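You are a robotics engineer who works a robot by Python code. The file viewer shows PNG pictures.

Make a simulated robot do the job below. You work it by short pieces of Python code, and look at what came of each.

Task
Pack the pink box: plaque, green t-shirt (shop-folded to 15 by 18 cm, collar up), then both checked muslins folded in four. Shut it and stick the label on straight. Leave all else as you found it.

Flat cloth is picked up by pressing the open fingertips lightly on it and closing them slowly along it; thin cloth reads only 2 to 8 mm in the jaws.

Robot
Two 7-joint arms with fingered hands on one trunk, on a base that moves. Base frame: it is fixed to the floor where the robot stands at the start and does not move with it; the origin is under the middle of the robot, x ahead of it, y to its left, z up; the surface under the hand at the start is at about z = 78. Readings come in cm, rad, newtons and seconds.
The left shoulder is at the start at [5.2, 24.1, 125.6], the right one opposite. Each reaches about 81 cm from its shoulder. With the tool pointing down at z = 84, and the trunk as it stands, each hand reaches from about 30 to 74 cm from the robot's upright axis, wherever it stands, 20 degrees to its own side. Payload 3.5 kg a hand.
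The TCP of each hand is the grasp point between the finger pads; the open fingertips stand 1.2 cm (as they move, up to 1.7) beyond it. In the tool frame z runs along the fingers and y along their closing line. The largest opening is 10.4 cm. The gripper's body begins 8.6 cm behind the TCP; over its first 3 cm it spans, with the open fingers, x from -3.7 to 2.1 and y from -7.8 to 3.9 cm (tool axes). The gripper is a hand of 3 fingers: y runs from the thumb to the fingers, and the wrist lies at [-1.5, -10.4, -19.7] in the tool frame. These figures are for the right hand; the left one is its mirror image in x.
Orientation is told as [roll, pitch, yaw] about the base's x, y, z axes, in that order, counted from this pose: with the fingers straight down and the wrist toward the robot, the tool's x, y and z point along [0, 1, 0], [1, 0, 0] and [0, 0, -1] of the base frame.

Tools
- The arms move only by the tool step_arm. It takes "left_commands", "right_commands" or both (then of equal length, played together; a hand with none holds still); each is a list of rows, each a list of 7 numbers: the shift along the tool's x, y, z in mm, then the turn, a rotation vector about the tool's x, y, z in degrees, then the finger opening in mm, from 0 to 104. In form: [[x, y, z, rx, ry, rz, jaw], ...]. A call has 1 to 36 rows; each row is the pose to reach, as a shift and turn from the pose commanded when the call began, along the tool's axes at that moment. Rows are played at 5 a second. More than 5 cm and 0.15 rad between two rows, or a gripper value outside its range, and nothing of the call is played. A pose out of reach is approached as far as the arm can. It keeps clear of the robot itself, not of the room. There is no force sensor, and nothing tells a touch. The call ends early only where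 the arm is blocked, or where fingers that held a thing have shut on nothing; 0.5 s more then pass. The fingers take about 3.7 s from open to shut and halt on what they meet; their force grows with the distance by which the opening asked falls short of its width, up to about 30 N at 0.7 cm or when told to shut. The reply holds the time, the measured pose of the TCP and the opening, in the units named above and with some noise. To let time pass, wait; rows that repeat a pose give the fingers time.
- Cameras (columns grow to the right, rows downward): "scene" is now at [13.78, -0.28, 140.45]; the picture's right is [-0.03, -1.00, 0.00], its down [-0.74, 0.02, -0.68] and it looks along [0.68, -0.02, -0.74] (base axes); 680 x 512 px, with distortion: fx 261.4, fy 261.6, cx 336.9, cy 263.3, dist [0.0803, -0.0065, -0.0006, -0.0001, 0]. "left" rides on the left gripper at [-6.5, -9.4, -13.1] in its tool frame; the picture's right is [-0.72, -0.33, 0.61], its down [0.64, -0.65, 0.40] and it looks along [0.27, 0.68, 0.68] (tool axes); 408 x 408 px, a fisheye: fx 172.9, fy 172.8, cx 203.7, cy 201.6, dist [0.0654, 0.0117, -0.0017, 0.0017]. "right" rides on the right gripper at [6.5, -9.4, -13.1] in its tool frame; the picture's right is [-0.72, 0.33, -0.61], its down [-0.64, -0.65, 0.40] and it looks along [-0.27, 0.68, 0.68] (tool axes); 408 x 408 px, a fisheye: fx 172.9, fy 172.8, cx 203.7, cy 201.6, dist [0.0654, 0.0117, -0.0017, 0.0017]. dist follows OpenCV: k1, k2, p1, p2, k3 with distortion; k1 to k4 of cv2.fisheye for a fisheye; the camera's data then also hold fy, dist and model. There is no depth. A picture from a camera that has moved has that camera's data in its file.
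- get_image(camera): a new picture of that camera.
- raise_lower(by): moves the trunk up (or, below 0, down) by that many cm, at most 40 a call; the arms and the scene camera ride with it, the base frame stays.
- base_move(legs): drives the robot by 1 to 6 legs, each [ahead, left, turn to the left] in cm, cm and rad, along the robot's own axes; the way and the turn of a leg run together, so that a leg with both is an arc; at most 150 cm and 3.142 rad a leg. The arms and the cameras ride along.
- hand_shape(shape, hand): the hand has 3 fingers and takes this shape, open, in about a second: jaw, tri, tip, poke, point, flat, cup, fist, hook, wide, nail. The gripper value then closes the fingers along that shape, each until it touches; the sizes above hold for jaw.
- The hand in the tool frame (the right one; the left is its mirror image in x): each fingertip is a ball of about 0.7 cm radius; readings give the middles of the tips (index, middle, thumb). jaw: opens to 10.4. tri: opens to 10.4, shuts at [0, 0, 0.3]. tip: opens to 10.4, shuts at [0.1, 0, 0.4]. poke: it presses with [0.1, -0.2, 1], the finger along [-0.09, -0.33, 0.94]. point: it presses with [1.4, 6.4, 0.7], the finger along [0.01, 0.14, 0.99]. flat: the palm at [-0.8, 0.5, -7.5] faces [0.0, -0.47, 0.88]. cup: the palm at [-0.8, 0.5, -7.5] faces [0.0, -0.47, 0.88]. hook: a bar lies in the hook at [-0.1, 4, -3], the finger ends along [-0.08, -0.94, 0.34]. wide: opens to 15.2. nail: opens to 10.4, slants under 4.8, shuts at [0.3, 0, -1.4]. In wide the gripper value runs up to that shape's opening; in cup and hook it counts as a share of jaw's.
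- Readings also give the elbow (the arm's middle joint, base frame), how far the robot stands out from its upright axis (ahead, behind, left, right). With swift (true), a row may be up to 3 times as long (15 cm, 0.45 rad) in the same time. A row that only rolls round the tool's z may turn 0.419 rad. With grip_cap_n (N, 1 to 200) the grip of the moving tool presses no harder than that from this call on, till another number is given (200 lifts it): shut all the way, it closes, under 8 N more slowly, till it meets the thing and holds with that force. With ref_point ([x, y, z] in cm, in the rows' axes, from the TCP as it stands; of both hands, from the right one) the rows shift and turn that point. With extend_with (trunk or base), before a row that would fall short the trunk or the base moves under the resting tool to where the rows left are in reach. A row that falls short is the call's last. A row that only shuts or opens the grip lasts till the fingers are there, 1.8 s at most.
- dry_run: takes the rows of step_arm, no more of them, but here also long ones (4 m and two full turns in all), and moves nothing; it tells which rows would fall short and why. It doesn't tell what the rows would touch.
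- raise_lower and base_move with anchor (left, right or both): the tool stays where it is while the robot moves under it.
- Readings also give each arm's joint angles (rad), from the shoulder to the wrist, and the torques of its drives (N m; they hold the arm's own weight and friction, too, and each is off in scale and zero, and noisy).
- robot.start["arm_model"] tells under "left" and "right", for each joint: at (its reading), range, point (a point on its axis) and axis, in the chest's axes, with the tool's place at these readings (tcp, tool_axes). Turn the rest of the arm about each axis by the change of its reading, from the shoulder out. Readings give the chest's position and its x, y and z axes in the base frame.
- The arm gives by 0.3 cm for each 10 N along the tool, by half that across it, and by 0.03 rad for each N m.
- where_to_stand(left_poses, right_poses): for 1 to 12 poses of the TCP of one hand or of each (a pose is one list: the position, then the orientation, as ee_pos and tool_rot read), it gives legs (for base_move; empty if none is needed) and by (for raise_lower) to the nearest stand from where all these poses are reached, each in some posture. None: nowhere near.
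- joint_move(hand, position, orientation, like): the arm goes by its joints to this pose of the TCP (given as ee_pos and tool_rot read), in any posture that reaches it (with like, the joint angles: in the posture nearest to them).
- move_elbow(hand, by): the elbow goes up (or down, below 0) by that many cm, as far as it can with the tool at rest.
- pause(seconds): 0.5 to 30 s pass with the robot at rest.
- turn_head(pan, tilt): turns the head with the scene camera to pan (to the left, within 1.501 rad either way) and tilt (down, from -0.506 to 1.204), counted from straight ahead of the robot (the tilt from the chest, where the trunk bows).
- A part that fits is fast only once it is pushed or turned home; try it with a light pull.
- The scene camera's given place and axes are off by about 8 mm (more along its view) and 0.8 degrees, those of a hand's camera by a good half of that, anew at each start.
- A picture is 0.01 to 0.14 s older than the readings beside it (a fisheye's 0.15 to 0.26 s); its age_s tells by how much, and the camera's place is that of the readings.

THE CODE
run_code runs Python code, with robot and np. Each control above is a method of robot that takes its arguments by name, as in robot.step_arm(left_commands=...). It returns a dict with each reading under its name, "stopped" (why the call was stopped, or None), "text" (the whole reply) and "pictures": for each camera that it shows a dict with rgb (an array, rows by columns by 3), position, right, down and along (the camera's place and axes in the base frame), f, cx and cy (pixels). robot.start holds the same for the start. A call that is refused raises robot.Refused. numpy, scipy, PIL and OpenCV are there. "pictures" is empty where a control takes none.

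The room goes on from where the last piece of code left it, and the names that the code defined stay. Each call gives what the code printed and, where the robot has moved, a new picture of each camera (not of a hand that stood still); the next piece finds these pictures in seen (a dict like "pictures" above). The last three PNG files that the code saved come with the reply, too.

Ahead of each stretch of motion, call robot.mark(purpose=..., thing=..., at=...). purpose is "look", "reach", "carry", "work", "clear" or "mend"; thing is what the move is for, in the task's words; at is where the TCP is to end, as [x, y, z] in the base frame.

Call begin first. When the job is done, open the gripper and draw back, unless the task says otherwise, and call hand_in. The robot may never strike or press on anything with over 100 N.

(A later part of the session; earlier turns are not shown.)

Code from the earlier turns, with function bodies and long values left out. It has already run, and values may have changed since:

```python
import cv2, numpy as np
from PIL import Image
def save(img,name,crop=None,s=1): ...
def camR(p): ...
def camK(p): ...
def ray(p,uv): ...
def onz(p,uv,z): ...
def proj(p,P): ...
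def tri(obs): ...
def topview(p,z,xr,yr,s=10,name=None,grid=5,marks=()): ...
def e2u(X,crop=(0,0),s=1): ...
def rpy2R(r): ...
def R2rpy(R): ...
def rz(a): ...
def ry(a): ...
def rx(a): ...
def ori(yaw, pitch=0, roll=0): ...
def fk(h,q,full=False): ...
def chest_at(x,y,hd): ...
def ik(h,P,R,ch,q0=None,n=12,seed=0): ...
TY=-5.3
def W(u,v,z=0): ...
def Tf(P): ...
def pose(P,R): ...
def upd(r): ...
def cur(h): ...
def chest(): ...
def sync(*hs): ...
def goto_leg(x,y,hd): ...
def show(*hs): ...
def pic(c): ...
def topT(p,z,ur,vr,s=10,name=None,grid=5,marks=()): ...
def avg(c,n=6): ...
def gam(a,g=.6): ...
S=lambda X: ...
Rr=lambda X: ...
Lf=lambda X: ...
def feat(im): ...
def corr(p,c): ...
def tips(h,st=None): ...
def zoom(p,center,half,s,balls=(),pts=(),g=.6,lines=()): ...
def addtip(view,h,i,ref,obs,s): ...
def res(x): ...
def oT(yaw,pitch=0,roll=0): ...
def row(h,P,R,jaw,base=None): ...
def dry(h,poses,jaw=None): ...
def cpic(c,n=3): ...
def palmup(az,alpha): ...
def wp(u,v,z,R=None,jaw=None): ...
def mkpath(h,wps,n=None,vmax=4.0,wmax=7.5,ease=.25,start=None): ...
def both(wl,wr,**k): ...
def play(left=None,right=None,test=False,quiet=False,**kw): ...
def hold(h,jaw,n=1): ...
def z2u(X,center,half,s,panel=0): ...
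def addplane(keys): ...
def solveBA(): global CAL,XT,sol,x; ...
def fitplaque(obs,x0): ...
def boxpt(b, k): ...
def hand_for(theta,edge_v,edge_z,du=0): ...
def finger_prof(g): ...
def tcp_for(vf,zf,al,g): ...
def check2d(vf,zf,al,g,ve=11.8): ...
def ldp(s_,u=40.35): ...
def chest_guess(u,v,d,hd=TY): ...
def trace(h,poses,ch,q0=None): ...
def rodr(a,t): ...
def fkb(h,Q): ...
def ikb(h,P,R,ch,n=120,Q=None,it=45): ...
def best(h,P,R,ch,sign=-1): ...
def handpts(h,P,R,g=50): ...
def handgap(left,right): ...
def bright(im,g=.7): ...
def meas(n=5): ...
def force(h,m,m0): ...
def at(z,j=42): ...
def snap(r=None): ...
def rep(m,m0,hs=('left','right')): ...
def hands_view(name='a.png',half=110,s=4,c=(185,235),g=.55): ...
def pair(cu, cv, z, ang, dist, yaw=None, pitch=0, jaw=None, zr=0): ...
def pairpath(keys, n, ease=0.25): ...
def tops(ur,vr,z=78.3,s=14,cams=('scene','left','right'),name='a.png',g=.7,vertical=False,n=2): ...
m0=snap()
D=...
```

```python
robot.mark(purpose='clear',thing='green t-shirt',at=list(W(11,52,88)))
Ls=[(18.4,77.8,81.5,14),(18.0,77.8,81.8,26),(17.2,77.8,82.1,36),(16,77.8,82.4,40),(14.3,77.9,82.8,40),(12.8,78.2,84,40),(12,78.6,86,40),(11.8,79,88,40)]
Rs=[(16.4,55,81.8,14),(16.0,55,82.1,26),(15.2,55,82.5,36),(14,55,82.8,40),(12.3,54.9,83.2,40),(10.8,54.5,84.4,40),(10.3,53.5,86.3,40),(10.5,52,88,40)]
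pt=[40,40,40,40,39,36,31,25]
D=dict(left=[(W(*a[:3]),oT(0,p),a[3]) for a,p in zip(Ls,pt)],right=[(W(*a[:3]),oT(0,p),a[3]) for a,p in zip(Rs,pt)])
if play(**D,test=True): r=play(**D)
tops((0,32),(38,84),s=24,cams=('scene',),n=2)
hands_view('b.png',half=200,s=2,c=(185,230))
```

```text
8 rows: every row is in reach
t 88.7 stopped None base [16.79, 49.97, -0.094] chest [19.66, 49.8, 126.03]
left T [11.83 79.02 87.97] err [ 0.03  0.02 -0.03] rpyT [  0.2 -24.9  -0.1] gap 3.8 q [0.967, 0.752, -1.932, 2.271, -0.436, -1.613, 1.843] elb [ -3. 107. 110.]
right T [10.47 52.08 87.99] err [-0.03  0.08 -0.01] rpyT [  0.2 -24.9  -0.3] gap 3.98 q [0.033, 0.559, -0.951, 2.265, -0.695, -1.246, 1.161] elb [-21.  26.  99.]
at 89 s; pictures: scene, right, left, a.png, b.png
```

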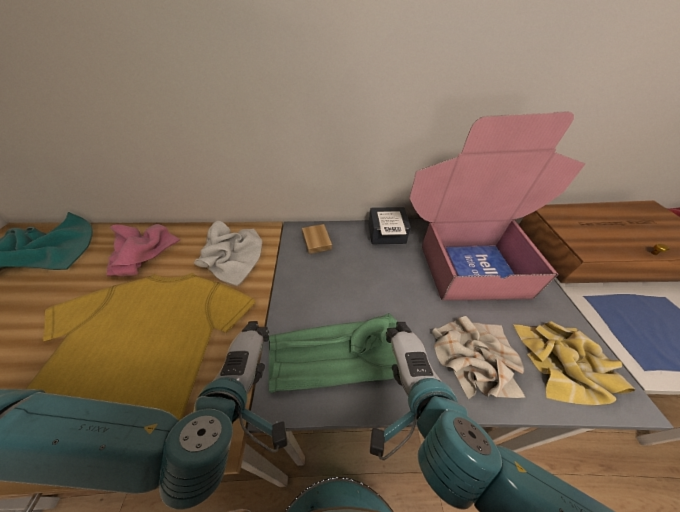

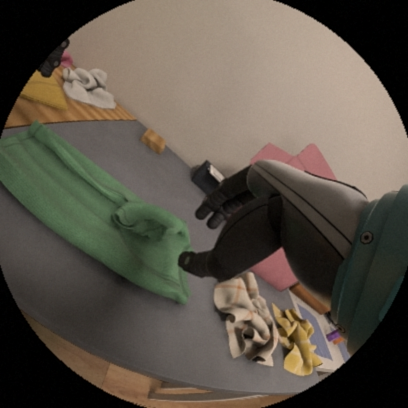

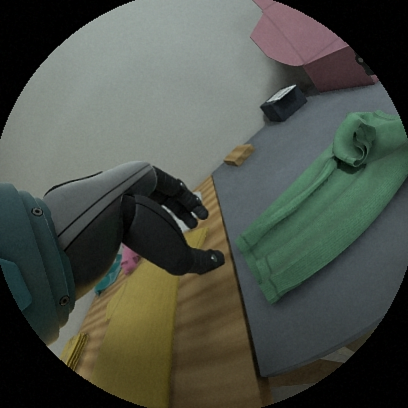

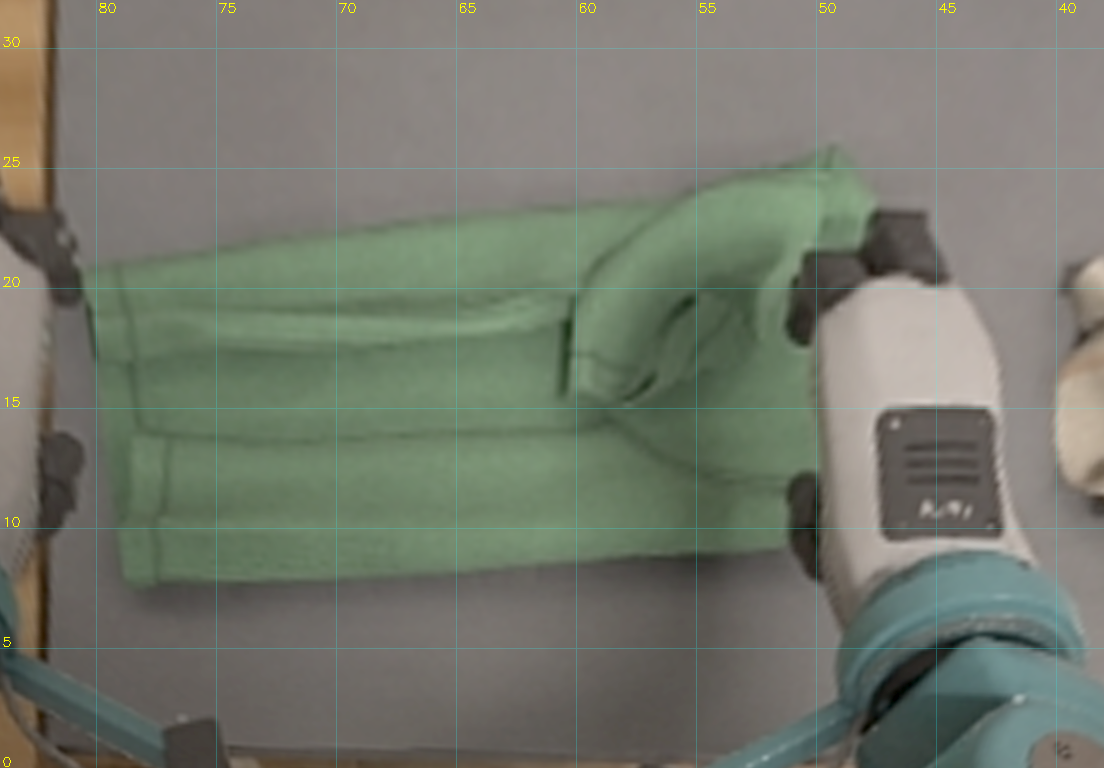

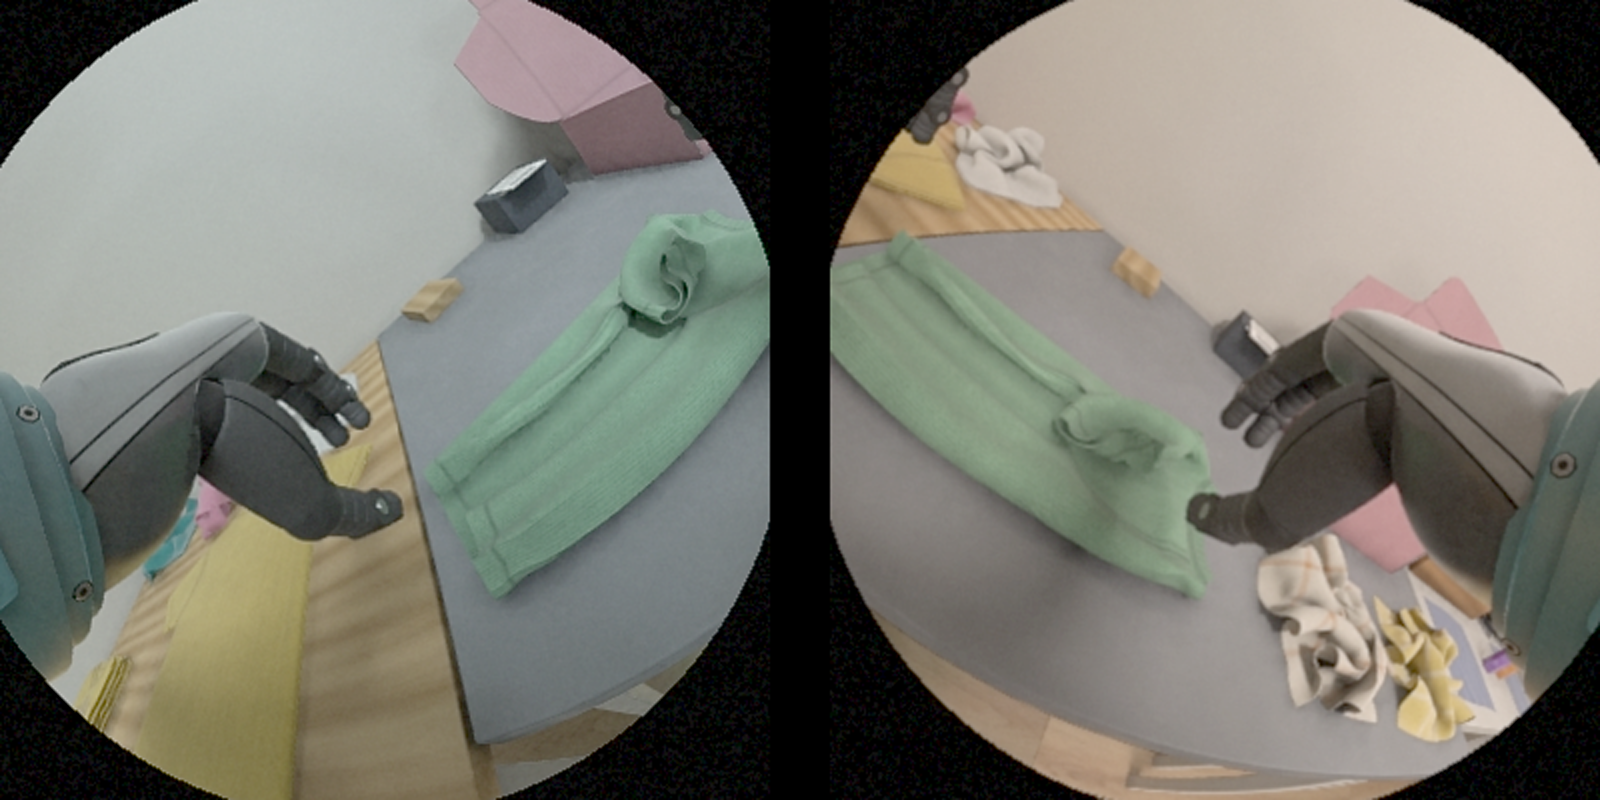

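```python
CA={c:cpic(c,5) for c in ('scene','left','right')}
def persp(p,target,fov_cm,px=800,g=.6,up=(0,0,1),marks=()):
    # a pinhole view from this camera's place, aimed at a point (table frame)
    T=W(*target); d=T-p['position']; L=np.linalg.norm(d); d/=L
    upv=rz(TY)@np.array(up,float); r_=np.cross(d,upv); r_/=np.linalg.norm(r_); dn=np.cross(d,r_)
    a=(np.arange(px)+.5-px/2)/px*fov_cm
    Pw=T+a[None,:,None]*r_+a[:,None,None]*dn
    uv=proj(p,Pw.reshape(-1,3)).reshape(px,px,2).astype(np.float32)
    im=gam(cv2.remap(p['rgb'],uv[...,0],uv[...,1],cv2.INTER_CUBIC),g)
    for m in marks:
        e=W(*m)-p['position']; e=e*L/(e@d); cv2.circle(im,(int(e@r_/fov_cm*px+px/2),int(e@dn/fov_cm*px+px/2)),5,(255,0,0),1)
    return im,(lambda X:(p,proj(p,T+((X[0]%px+.5)/px-.5)*fov_cm*r_+((X[1]%px+.5)/px-.5)*fov_cm*dn)))
def contrast(im,lo=1,hi=99.5):
    a,b=np.percentile(im,lo),np.percentile(im,hi); return np.clip((im.astype(float)-a)/(b-a)*255,0,255).astype(np.uint8)
def three(C,target,fov,name='a.png',px=600,marks=(),cams=None):
    o=[persp(C[c],target,fov,px,marks=marks) for c in (cams or C)]
    Image.fromarray(np.hstack([contrast(a) for a,b in o])).save(name); return [b for a,b in o]
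fs=three(CA,(19,55,80),18)
```

```text
at 89 s; pictures: a.png
```

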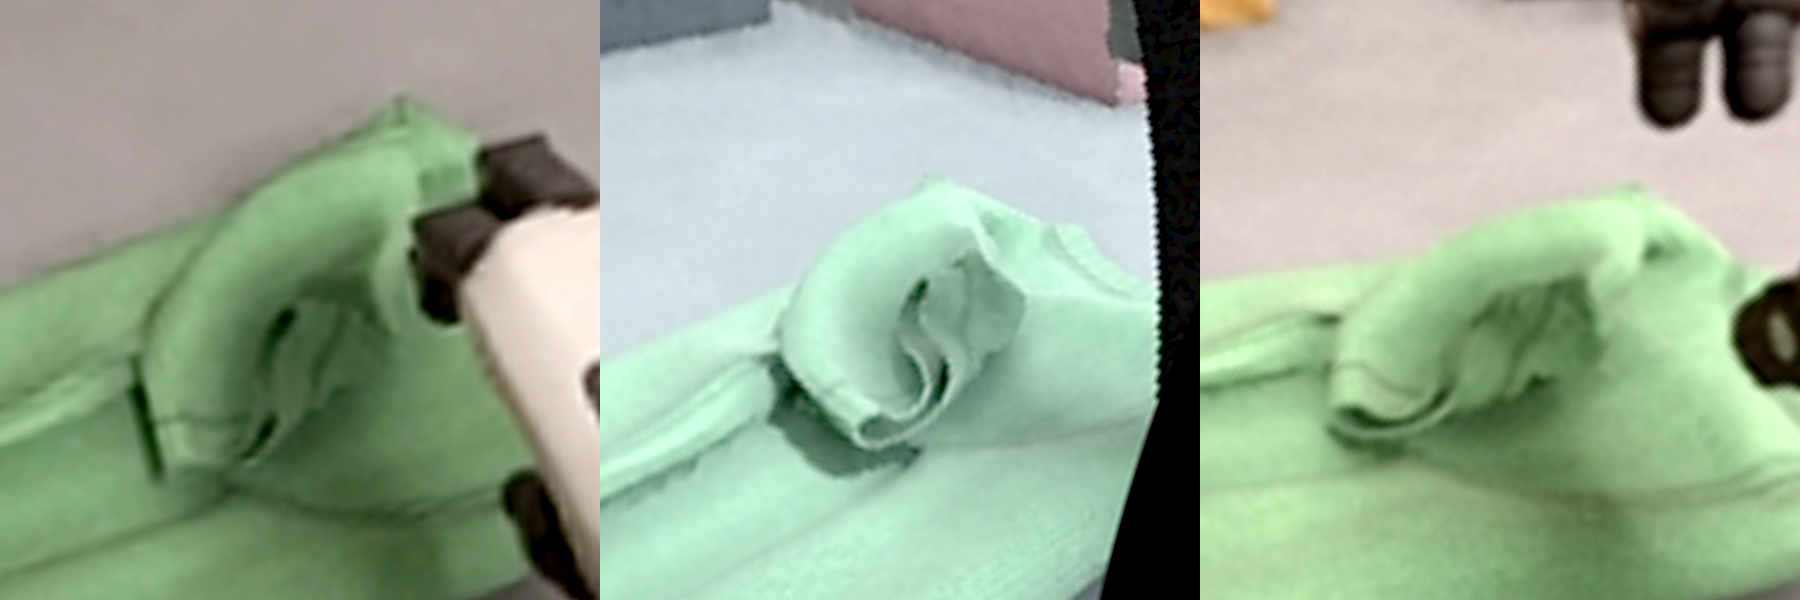

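```python
for nm,(a,b,c) in dict(lowcorner=((168,470),(857,433),(1335,415)),dark=((288,315),(920,287),(1493,290)),rightfold=((393,332),(1025,297),(1600,322)),shoulder=((402,98),(935,176),(1637,187)),cuffmid=((255,452),(935,400),(1432,412)),fold2=((315,395),(990,355),(1535,378))).items():
    X,r_=tri([fs[0](a),fs[1](b),fs[2](c)]); print(nm,Tf(X),np.round(r_,2))
Image.fromarray(np.hstack([contrast(gam(topT(CA[c],80.3,(9,27),(45,64),32,grid=2))) for c in CA])).save('a.png')
```

```text
lowcorner [14.77 60.03 79.89] [0.38 0.24 0.15]
dark [17.83 55.45 81.18] [0.29 0.22 0.1 ]
rightfold [16.54 52.61 80.57] [0.33 0.35 0.15]
shoulder [24.09 49.59 80.8 ] [0.36 0.21 0.17]
cuffmid [14.56 57.55 79.88] [0.29 0.15 0.15]
fold2 [15.55 54.94 79.84] [0.71 0.34 0.41]
at 89 s; pictures: a.png
```

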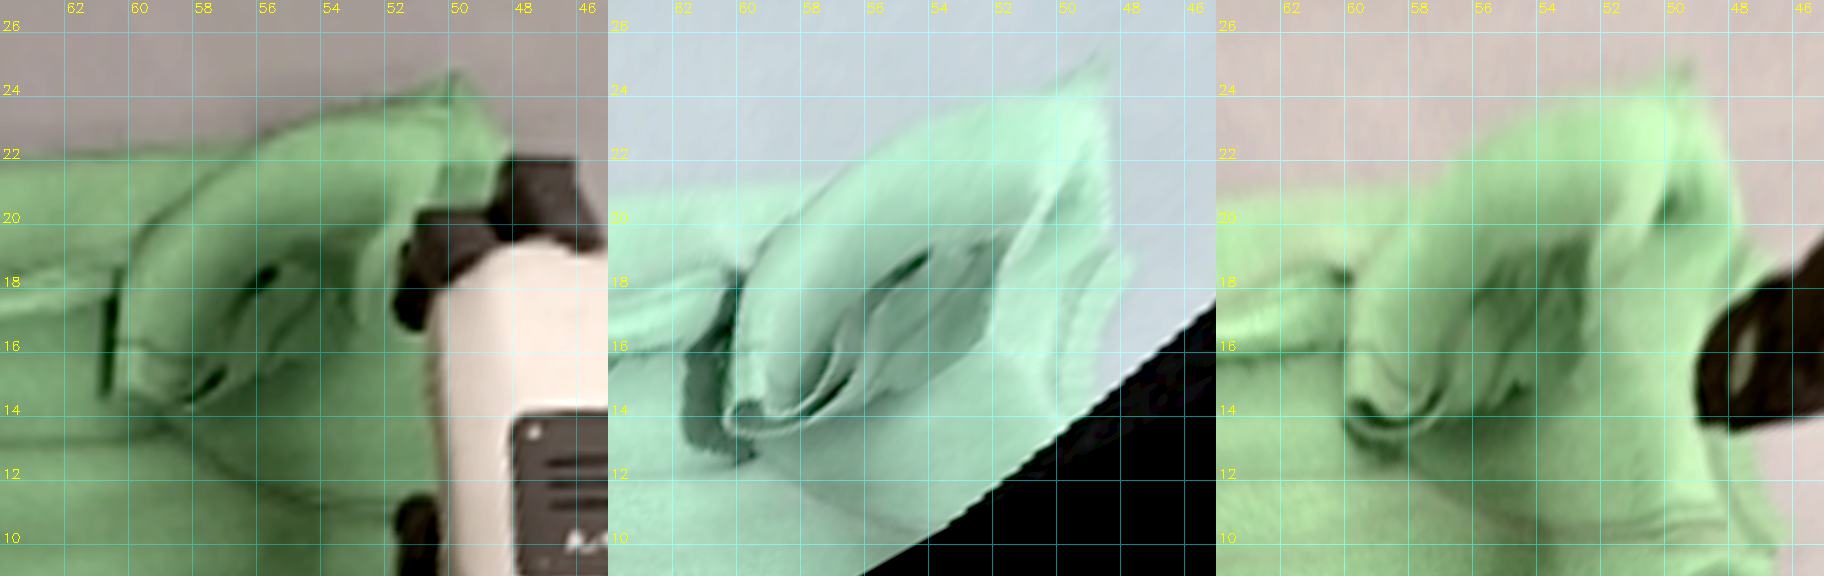

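```python
def by_fingers(h,u,v,z,R,g):
    f=np.array([-.25 if h=='right' else .25,g/20+.7,.42]); return (W(u,v,z)-R@f,R,g)
robot.mark(purpose='mend',thing='green t-shirt',at=list(W(8,52,81)))
Rw=oT(10,-6)
A=mkpath('right',[by_fingers('right',21.8,54.6,83.5,Rw,45)],n=6)
B=[by_fingers('right',u,v,z,Rw,45) for u,v,z in ((21.6,54.6,81.8),(21.4,54.6,80.6),(21,54.5,80.1),(20,54.3,80.05),(18.7,54,80.15),(17.2,53.6,80.3),(15.6,53.2,80.4),(14,52.8,80.4),(12.5,52.4,80.4),(11.2,52,80.6),(10.2,51.6,81.6),(9.8,51,83.5),(9.8,50.5,86))]
if play(right=A+B,test=True): r=play(right=A+B)
CA={c:cpic(c,3) for c in ('scene','left','right')}
fs=three(CA,(17,55,80),22)
```

```text
19 rows: every row is in reach
t 92.9 stopped None base [16.79, 49.97, -0.094] chest [19.68, 49.79, 125.96]
right T [ 6.91 50.23 86.67] err [-0.   -0.01 -0.06] rpyT [0.1 5.9 9.8] gap 4.4 q [0.237, 0.628, -0.813, 2.334, 0.152, -1.538, 0.831] elb [-16.  24. 101.]
at 93 s; pictures: scene, right, a.png
```

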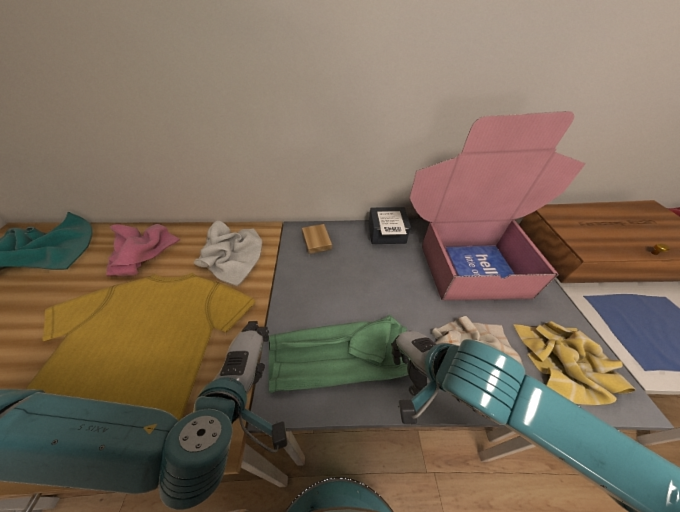

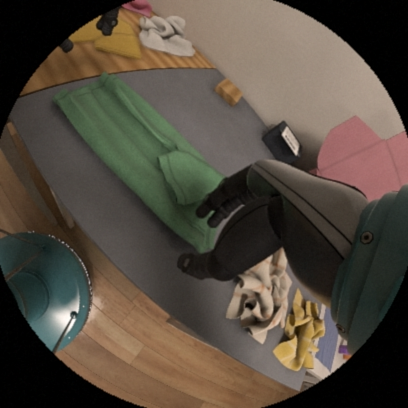

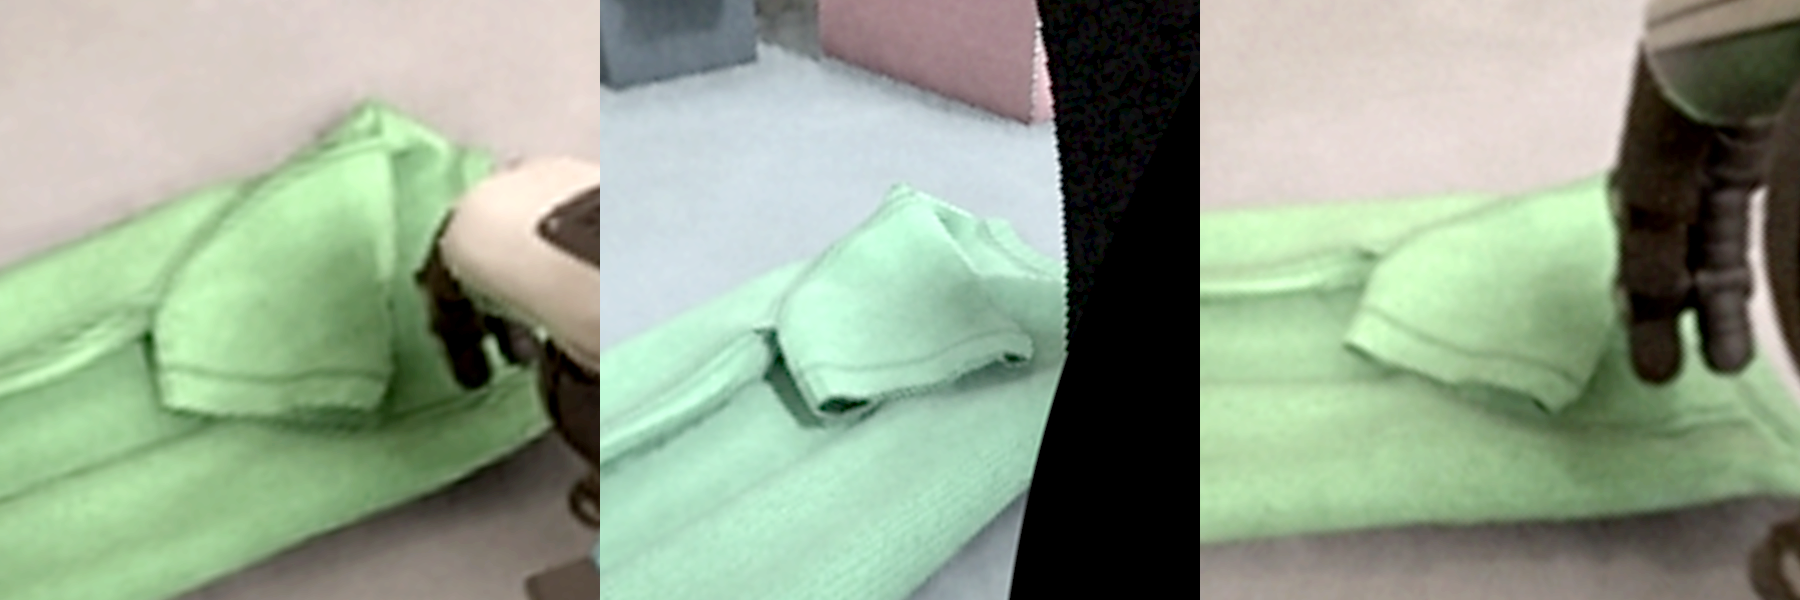

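```python
ch=chest()
for nm,(ul,ur) in dict(leftfar=(21.4,12),leftnear=(12,21.4)).items():
    for yl,yr in ((-90,90),(-75,75)):
        print(nm,yl,[round(best('left',W(ul,v,z),oT(yl,p),ch)[0],2) for v,z,p in ((48,79.5,0),(62,89,0),(77,82,0),(77,82,30))],[round(best('right',W(ur,v,z),oT(yr,p),ch)[0],2) for v,z,p in ((48,79.5,0),(62,89,0),(77,82,0),(77,82,-30))])
print(handgap([(W(21.4,48,80),oT(-90),30)],[(W(12,48,80),oT(90),30)]),handgap([(W(12,48,80),oT(-90),30)],[(W(21.4,48,80),oT(90),30)]))
for nm,(ul,ur) in dict(leftfar=(21.4,12),leftnear=(12,21.4)).items():
    D=both([wp(ul,60,89,oT(-75)),wp(ul,48,85,oT(-90)),wp(ul,48,79.6),wp(ul,62,89),wp(ul,77,82)],[wp(ur,46,89,oT(75)),wp(ur,48,85,oT(90)),wp(ur,48,79.6),wp(ur,62,89),wp(ur,77,82)],n=36)
    play(**D,test=True)
```

```text
leftfar -90 [-1.37, 0.7, 0.98, 0.74] [0.87, 0.7, 0.46, 0.05]
leftfar -75 [0.12, 0.75, 1.07, 0.94] [0.77, 0.59, 0.5, 0.07]
leftnear -90 [0.31, 0.76, 0.78, 0.91] [0.97, 0.82, 0.24, -2.74]
leftnear -75 [0.35, 0.66, 0.68, 0.89] [1.07, 0.87, 0.34, -2.21]
[3.8] [3.8]
36 rows: left hand would fall short: row 22 (row 22: joint 2 at its end (1 is at the shoulder); short by 2.0 cm and 0.0 rad; another posture of the arm reaches the last pose; with extend_with the robot looks for a place from which the rows are in reach)
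36 rows: every row is in reach
at 93 s; pictures: scene
```

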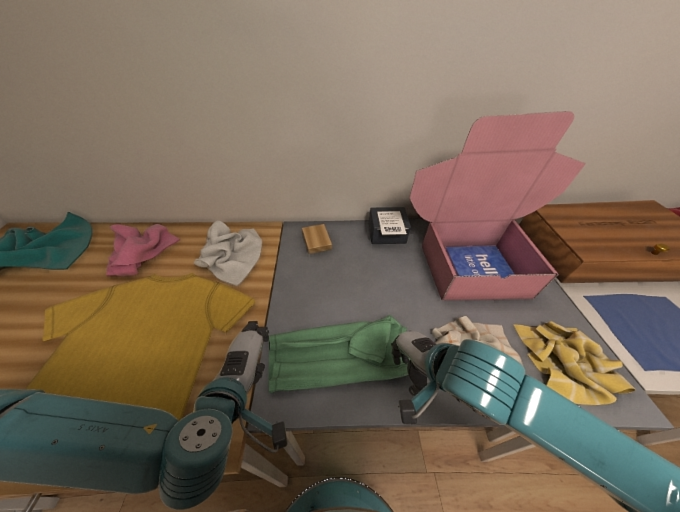

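```python
robot.mark(purpose='reach',thing='green t-shirt',at=list(W(21.3,48,79.5)))
D=both([wp(11.8,66,89,oT(-55,8)),wp(12,48.3,85,oT(-90),36)],[wp(19,47,88,oT(55)),wp(21.4,48.3,85,oT(90),38)])
print(handgap(**D))
if handgap(**D).min()>2.5 and play(**D,test=True): r=play(**D)
CA={c:cpic(c,3) for c in ('scene','left','right')}
mk=np.vstack([Tf(tips('left')),Tf(tips('right'))])
Image.fromarray(np.hstack([contrast(gam(topT(CA[c],79,(5,29),(40,60),30,grid=2,marks=mk))) for c in CA])).save('a.png')
```

```text
[13.6 14.6 16.3 18.4 20.6 19.4 17.5 15.4 13.2 10.9  8.4  6.1  4.9  4.3  4.   3.8  3.8]
17 rows: every row is in reach
t 96.8 stopped None base [16.79, 49.97, -0.094] chest [19.67, 49.81, 126.01]
left T [12.07 48.33 84.96] err [ 0.07  0.03 -0.04] rpyT [  0.    0.3 -89.9] gap 3.58 q [1.742, -0.374, -2.562, 1.262, 0.309, 0.154, 1.628] elb [  7.  76. 126.]
right T [21.4  48.35 85.01] err [-0.    0.05  0.01] rpyT [ 0.  -0.2 89.8] gap 3.89 q [0.827, 0.579, -0.895, 1.344, 1.478, -1.227, -1.148] elb [ -2.  26. 107.]
at 97 s; pictures: scene, right, left, a.png
```

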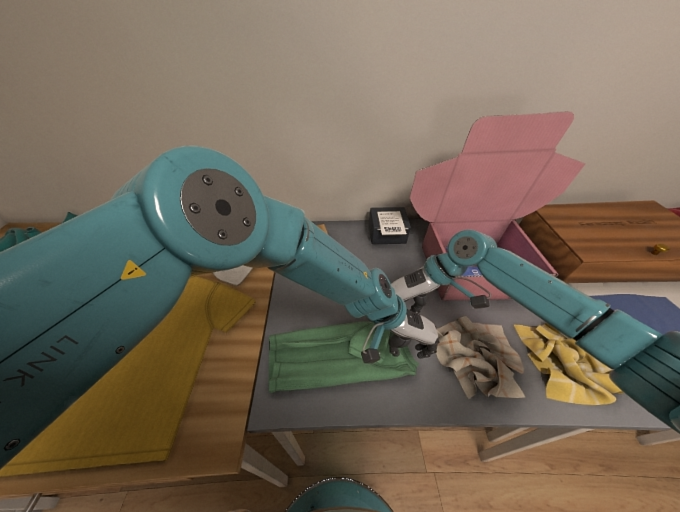

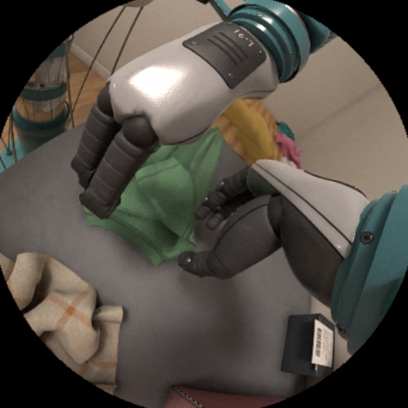

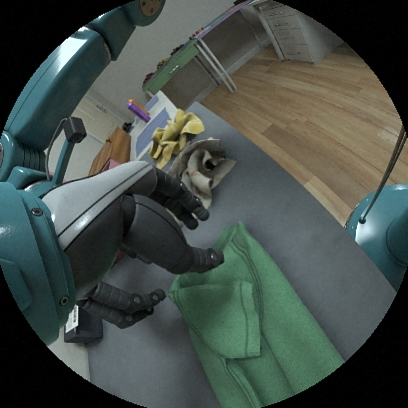

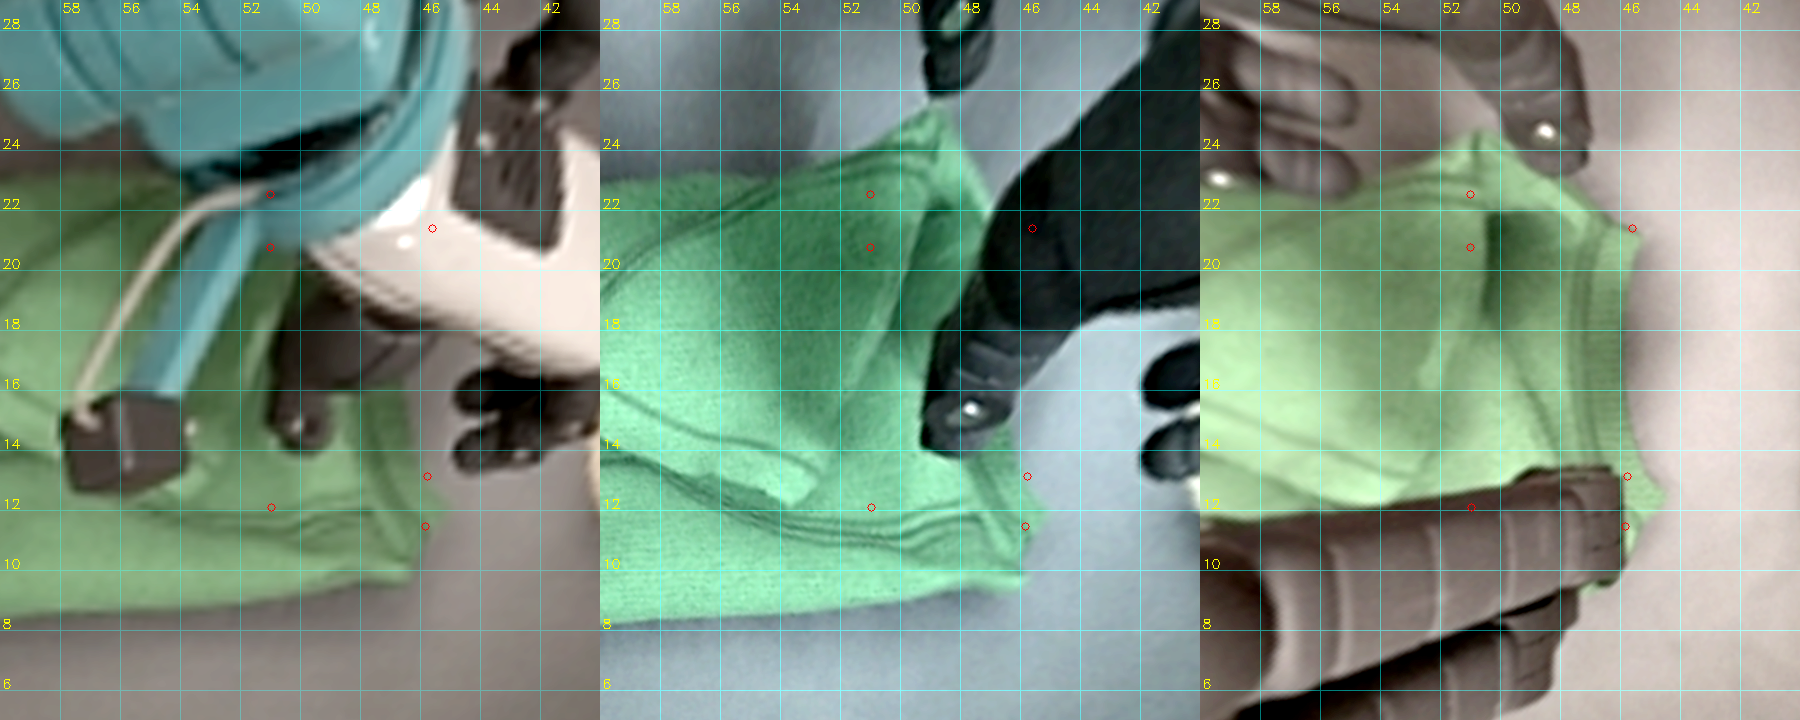

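```python
RL=oT(-90,-1.5); RR=oT(90,5)
D=both([wp(11.8,48.6,80.3,RL)],[wp(21.1,48.9,80.4,RR)],n=4)
D['left']+=[(W(11.8,48.6,z),RL,36) for z in (79.6,79.2)]; D['right']+=[(W(21.1,48.9,z),RR,38) for z in (79.7,79.3)]
m0=snap(); play(**D,quiet=True); rep(snap(),m0)
```

```text
left [11.79 48.56 79.4 ] F [-0.1  3.5  7.6] [-1.61 -1.98 -0.91  0.84 -0.22 -0.17  0.01] [-0.63  2.51  0.35  1.06  2.57  0.44  0.03 -2.63  0.28] 3.58
right [21.14 48.96 79.56] F [ 0.5 -1.3  5.8] [-1.86 -0.1  -2.3  -1.01 -0.35 -0.09 -0.06] [ 0.56  2.59  0.37 -1.11  2.62  0.4   0.   -2.78  0.29] 3.93
at 98 s; pictures: scene, right, left
```

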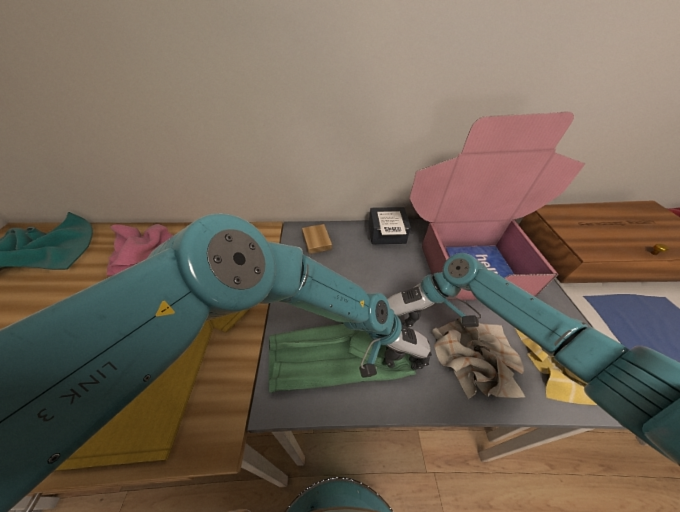

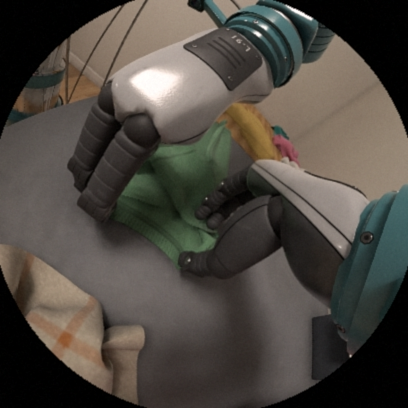

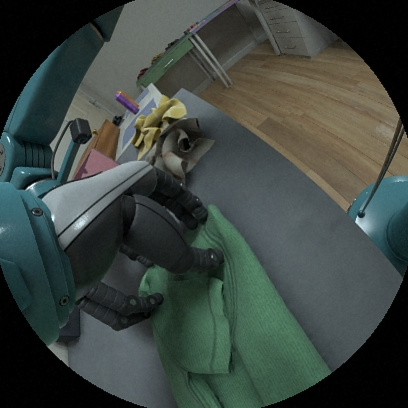

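```python
robot.mark(purpose='work',thing='green t-shirt',at=list(W(20,76,82)))
play(left=hold('left',0),right=hold('right',0),quiet=True); rep(snap(),m0)
D=both([wp(11.8,48.8,81,oT(-90)),wp(11.8,50.5,84,oT(-90))],[wp(21.1,49.1,81.1,oT(90,2)),wp(21.1,50.7,84,oT(90))],n=5)
r=play(**D); rep(snap(),m0)
CA={c:cpic(c,2) for c in ('scene','left','right')}
fs=three(CA,(16,52,81),24)
```

```text
left [11.86 48.53 79.4 ] F [0.5 3.5 9.3] [-3.11 -1.81 -1.07  0.86 -0.18  0.13 -0.01] [-0.61  0.27  0.43  0.94  0.13  0.33 -0.04 -1.34  0.4 ] 0.0
right [21.15 48.98 79.54] F [ 0.3 -1.2  6.3] [-1.49 -0.39 -2.44 -1.19 -0.49 -0.11 -0.12] [ 0.53  0.06  0.31 -1.01  0.58  0.27 -0.09 -0.44  0.21] 0.0
t 102.8 stopped None base [16.79, 49.97, -0.094] chest [19.64, 49.8, 126.09]
left T [11.8  50.48 84.01] err [-0.   -0.02  0.01] rpyT [ -0.   -0.1 -89.8] gap 0.0 q [1.674, -0.243, -2.464, 1.328, -0.38, 0.113, 2.155] elb [  8.  79. 124.]
right T [21.1  50.74 84.03] err [0.   0.04 0.03] rpyT [-0.1 -0.3 90. ] gap 0.0 q [0.829, 0.538, -0.935, 1.335, 1.454, -1.185, -1.121] elb [ -2.  27. 107.]
left [11.8  50.48 84.01] F [0.5 2.5 2. ] [-0.48 -1.53  0.46  0.34 -0.07 -0.1  -0.01] [-0.61  0.27  0.43  1.23  0.12  0.35 -0.04 -1.34  0.4 ] 0.0
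right [21.1  50.74 84.03] F [-0.  -0.8  0.1] [ 0.46 -1.65  0.15 -0.41  0.09 -0.07 -0.11] [ 0.53  0.06  0.31 -1.01  0.58  0.27 -0.09 -0.44  0.21] 0.0
at 103 s; pictures: scene, right, left, a.png
```

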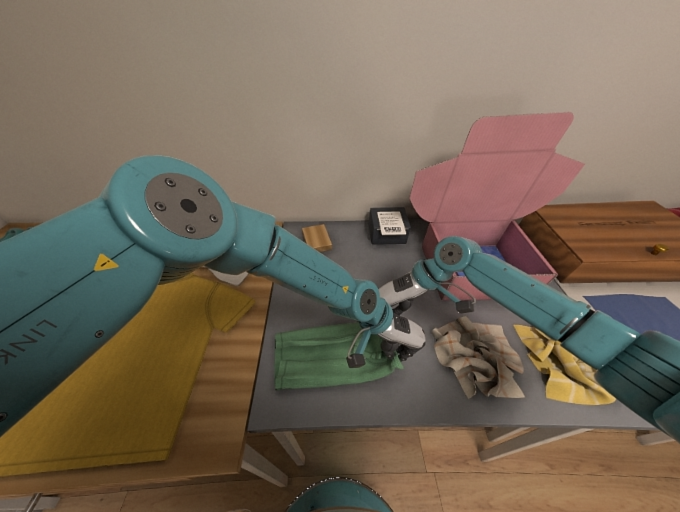

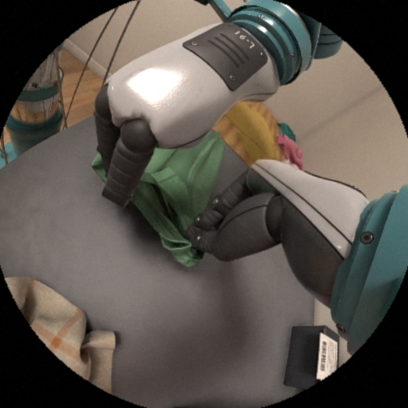

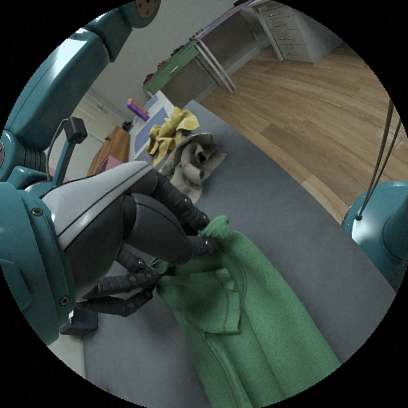

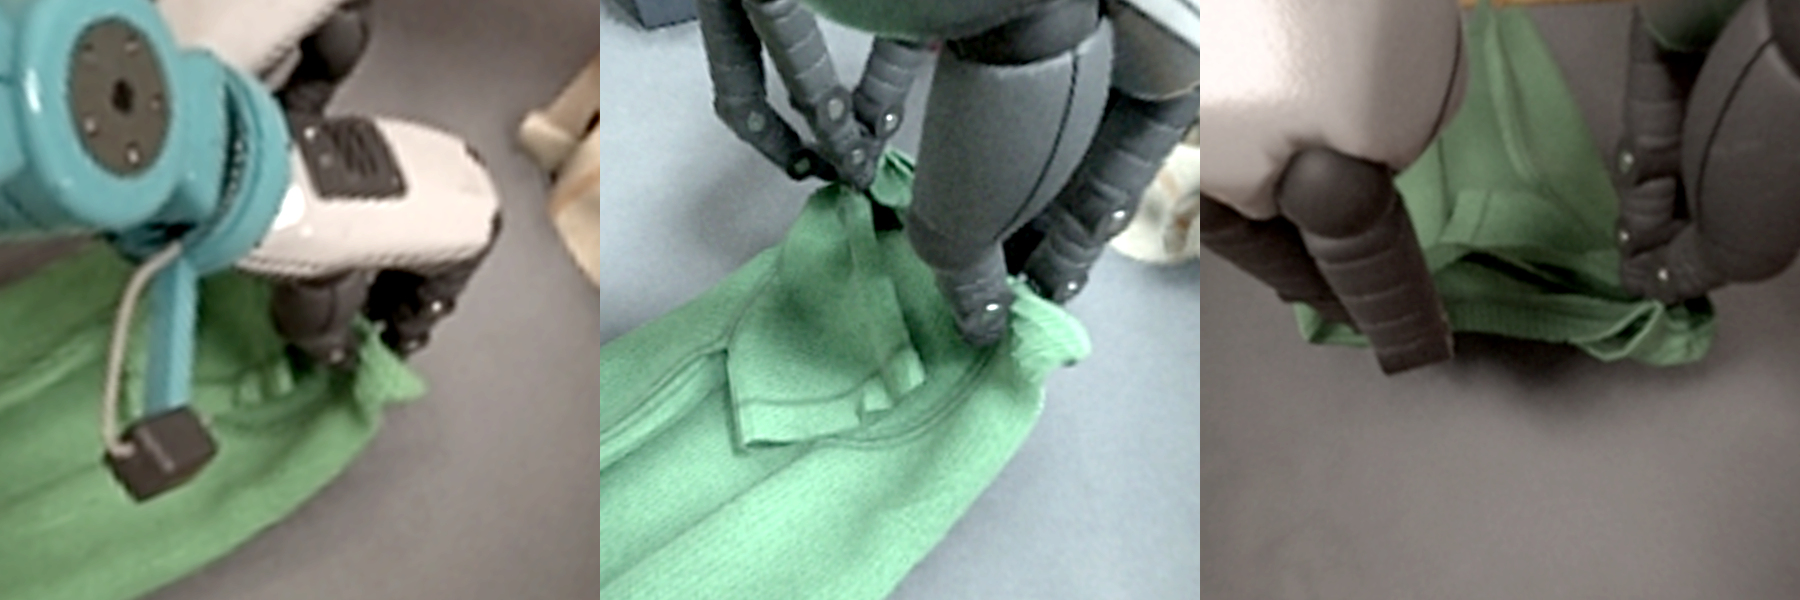

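```python
Image.fromarray(gam(topT(CA['scene'],78.5,(2,30),(44,84),24))).save('b.png')
D=both([wp(11.6,55,88,oT(-90)),wp(11.3,62,90,oT(-90,5)),wp(11,67,87,oT(-90,10))],[wp(20.9,55.2,88,oT(90)),wp(20.6,62.4,90,oT(90,-5)),wp(20.3,67.6,87,oT(90,-10))],n=10)
print(handgap(**D))
if play(**D,test=True): r=play(**D)
CA={c:cpic(c,2) for c in ('scene','left','right')}
Image.fromarray(np.hstack([contrast(gam(topT(CA[c],78.5,(2,30),(54,84),20))) for c in CA])).save('a.png')
```

```text
[3.7 3.7 3.7 3.7 3.6 3.6 3.6 3.6 3.7 3.7]
10 rows: every row is in reach
t 105.4 stopped None base [16.78, 49.97, -0.094] chest [19.64, 49.79, 126.11]
left T [11.   66.99 86.97] err [-0.   -0.01 -0.03] rpyT [ -0.2  -9.8 -90. ] gap 0.0 q [1.592, 0.52, -2.243, 1.805, -0.916, 0.159, 2.115] elb [  6. 101. 122.]
right T [20.35 67.61 86.99] err [ 0.05  0.01 -0.01] rpyT [-0.3  9.9 89.9] gap 0.0 q [1.009, 0.113, -1.138, 1.227, 1.134, -1.241, -0.67] elb [  4.  39. 109.]
at 105 s; pictures: scene, right, left, b.png, a.png
```

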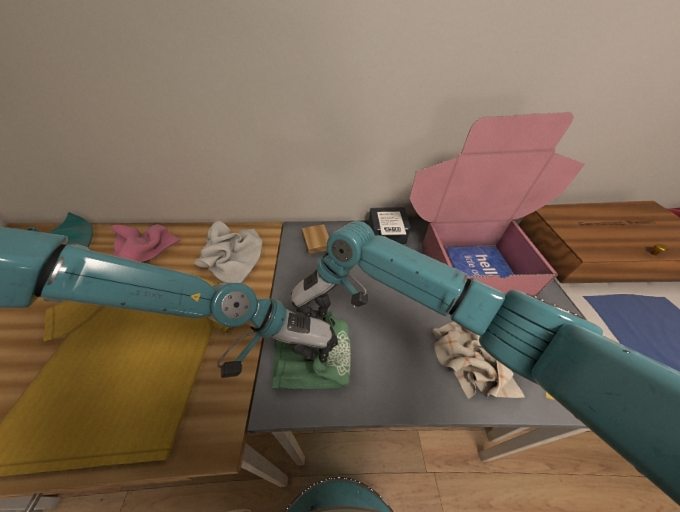

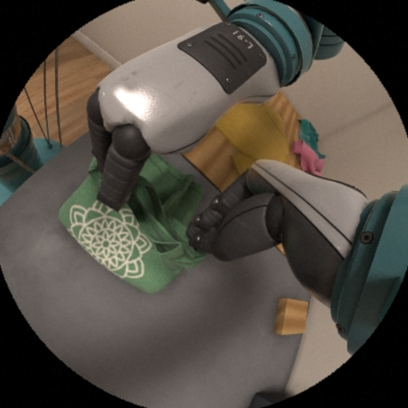

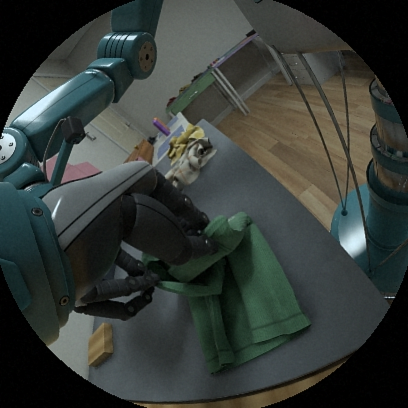

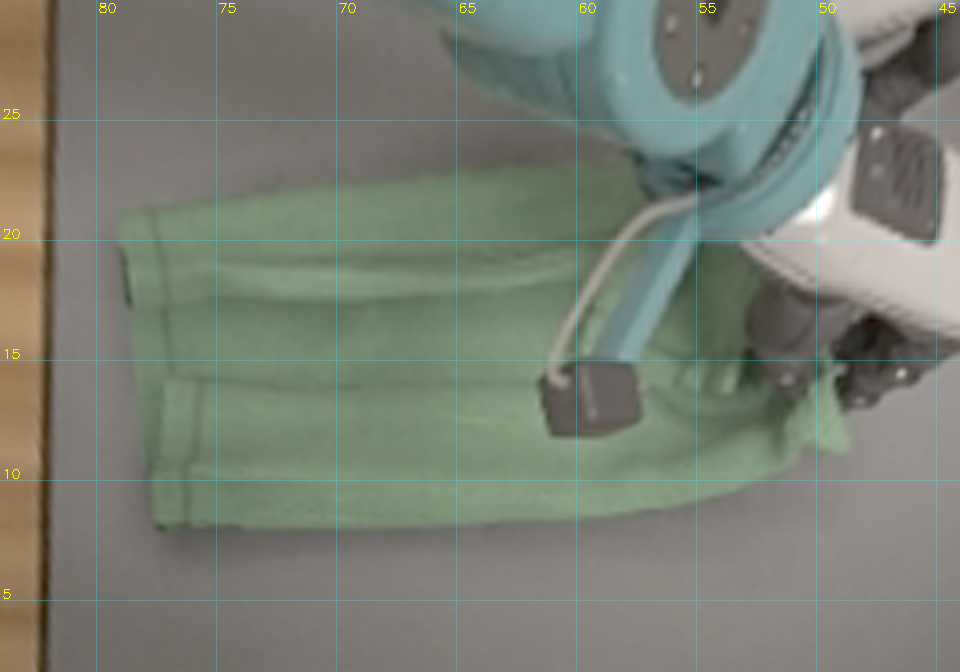

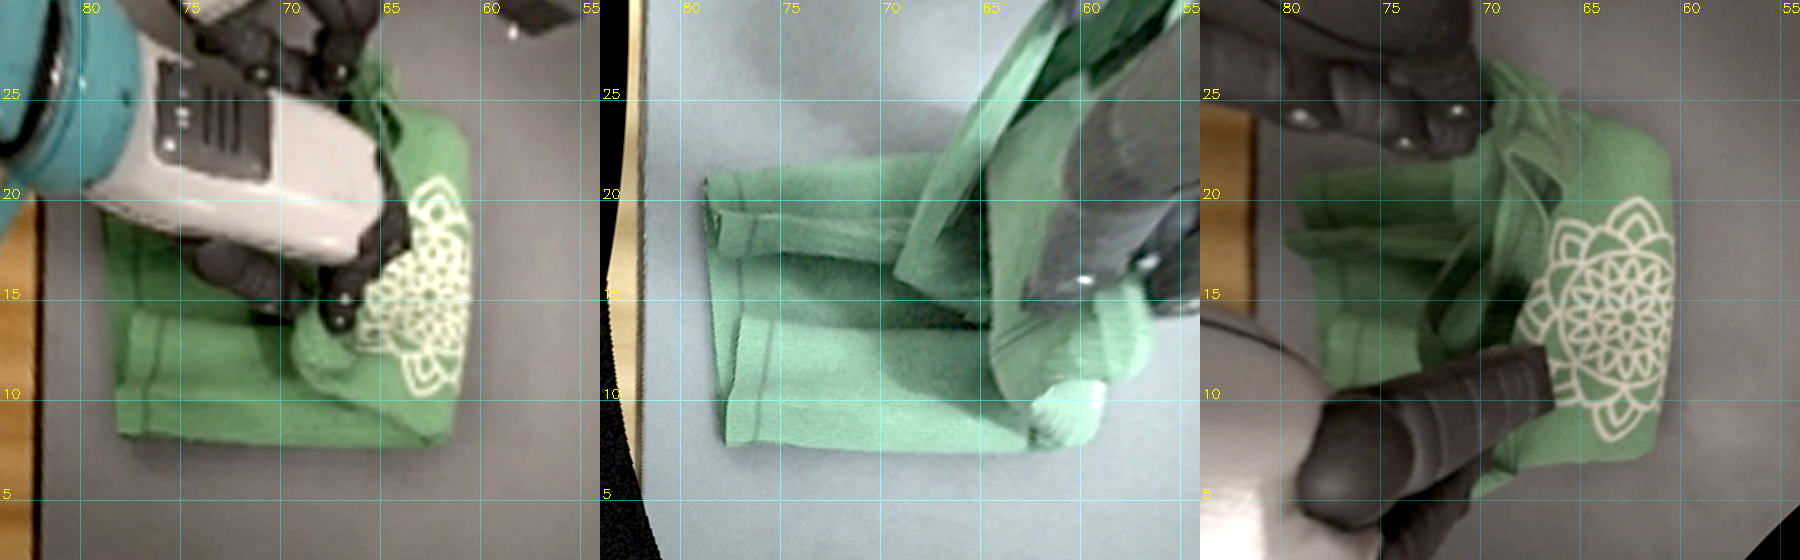

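```python
D=both([wp(10.7,70.5,84.2,oT(-90,15)),wp(10.4,72.8,81.4,oT(-90,20))],[wp(20.1,71.2,84.2,oT(90,-15)),wp(19.9,73.5,81.4,oT(90,-18))],n=6)
print(handgap(**D))
if play(**D,test=True): r=play(**D)
CA={c:cpic(c,2) for c in ('scene','left','right')}
fs=three(CA,(15,70,80),26)
Image.fromarray(np.hstack([contrast(gam(topT(CA[c],79.3,(2,30),(54,84),20))) for c in CA])).save('b.png')
```

```text
[3.7 3.7 3.8 3.8 3.9 3.9]
6 rows: every row is in reach
t 107.1 stopped None base [16.79, 49.97, -0.094] chest [19.67, 49.8, 126.03]
left T [10.43 72.83 81.44] err [0.03 0.03 0.04] rpyT [  0.2 -19.9 -90. ] gap 0.0 q [1.021, 0.794, -1.703, 1.625, -0.791, 0.469, 1.522] elb [ -2. 108. 112.]
right T [19.9  73.5  81.45] err [-0.    0.    0.05] rpyT [ 0.  17.7 90.1] gap 0.0 q [1.117, -0.208, -1.429, 0.719, 1.25, -1.072, -0.705] elb [  4.  49. 111.]
at 107 s; pictures: scene, right, left, a.png, b.png
```

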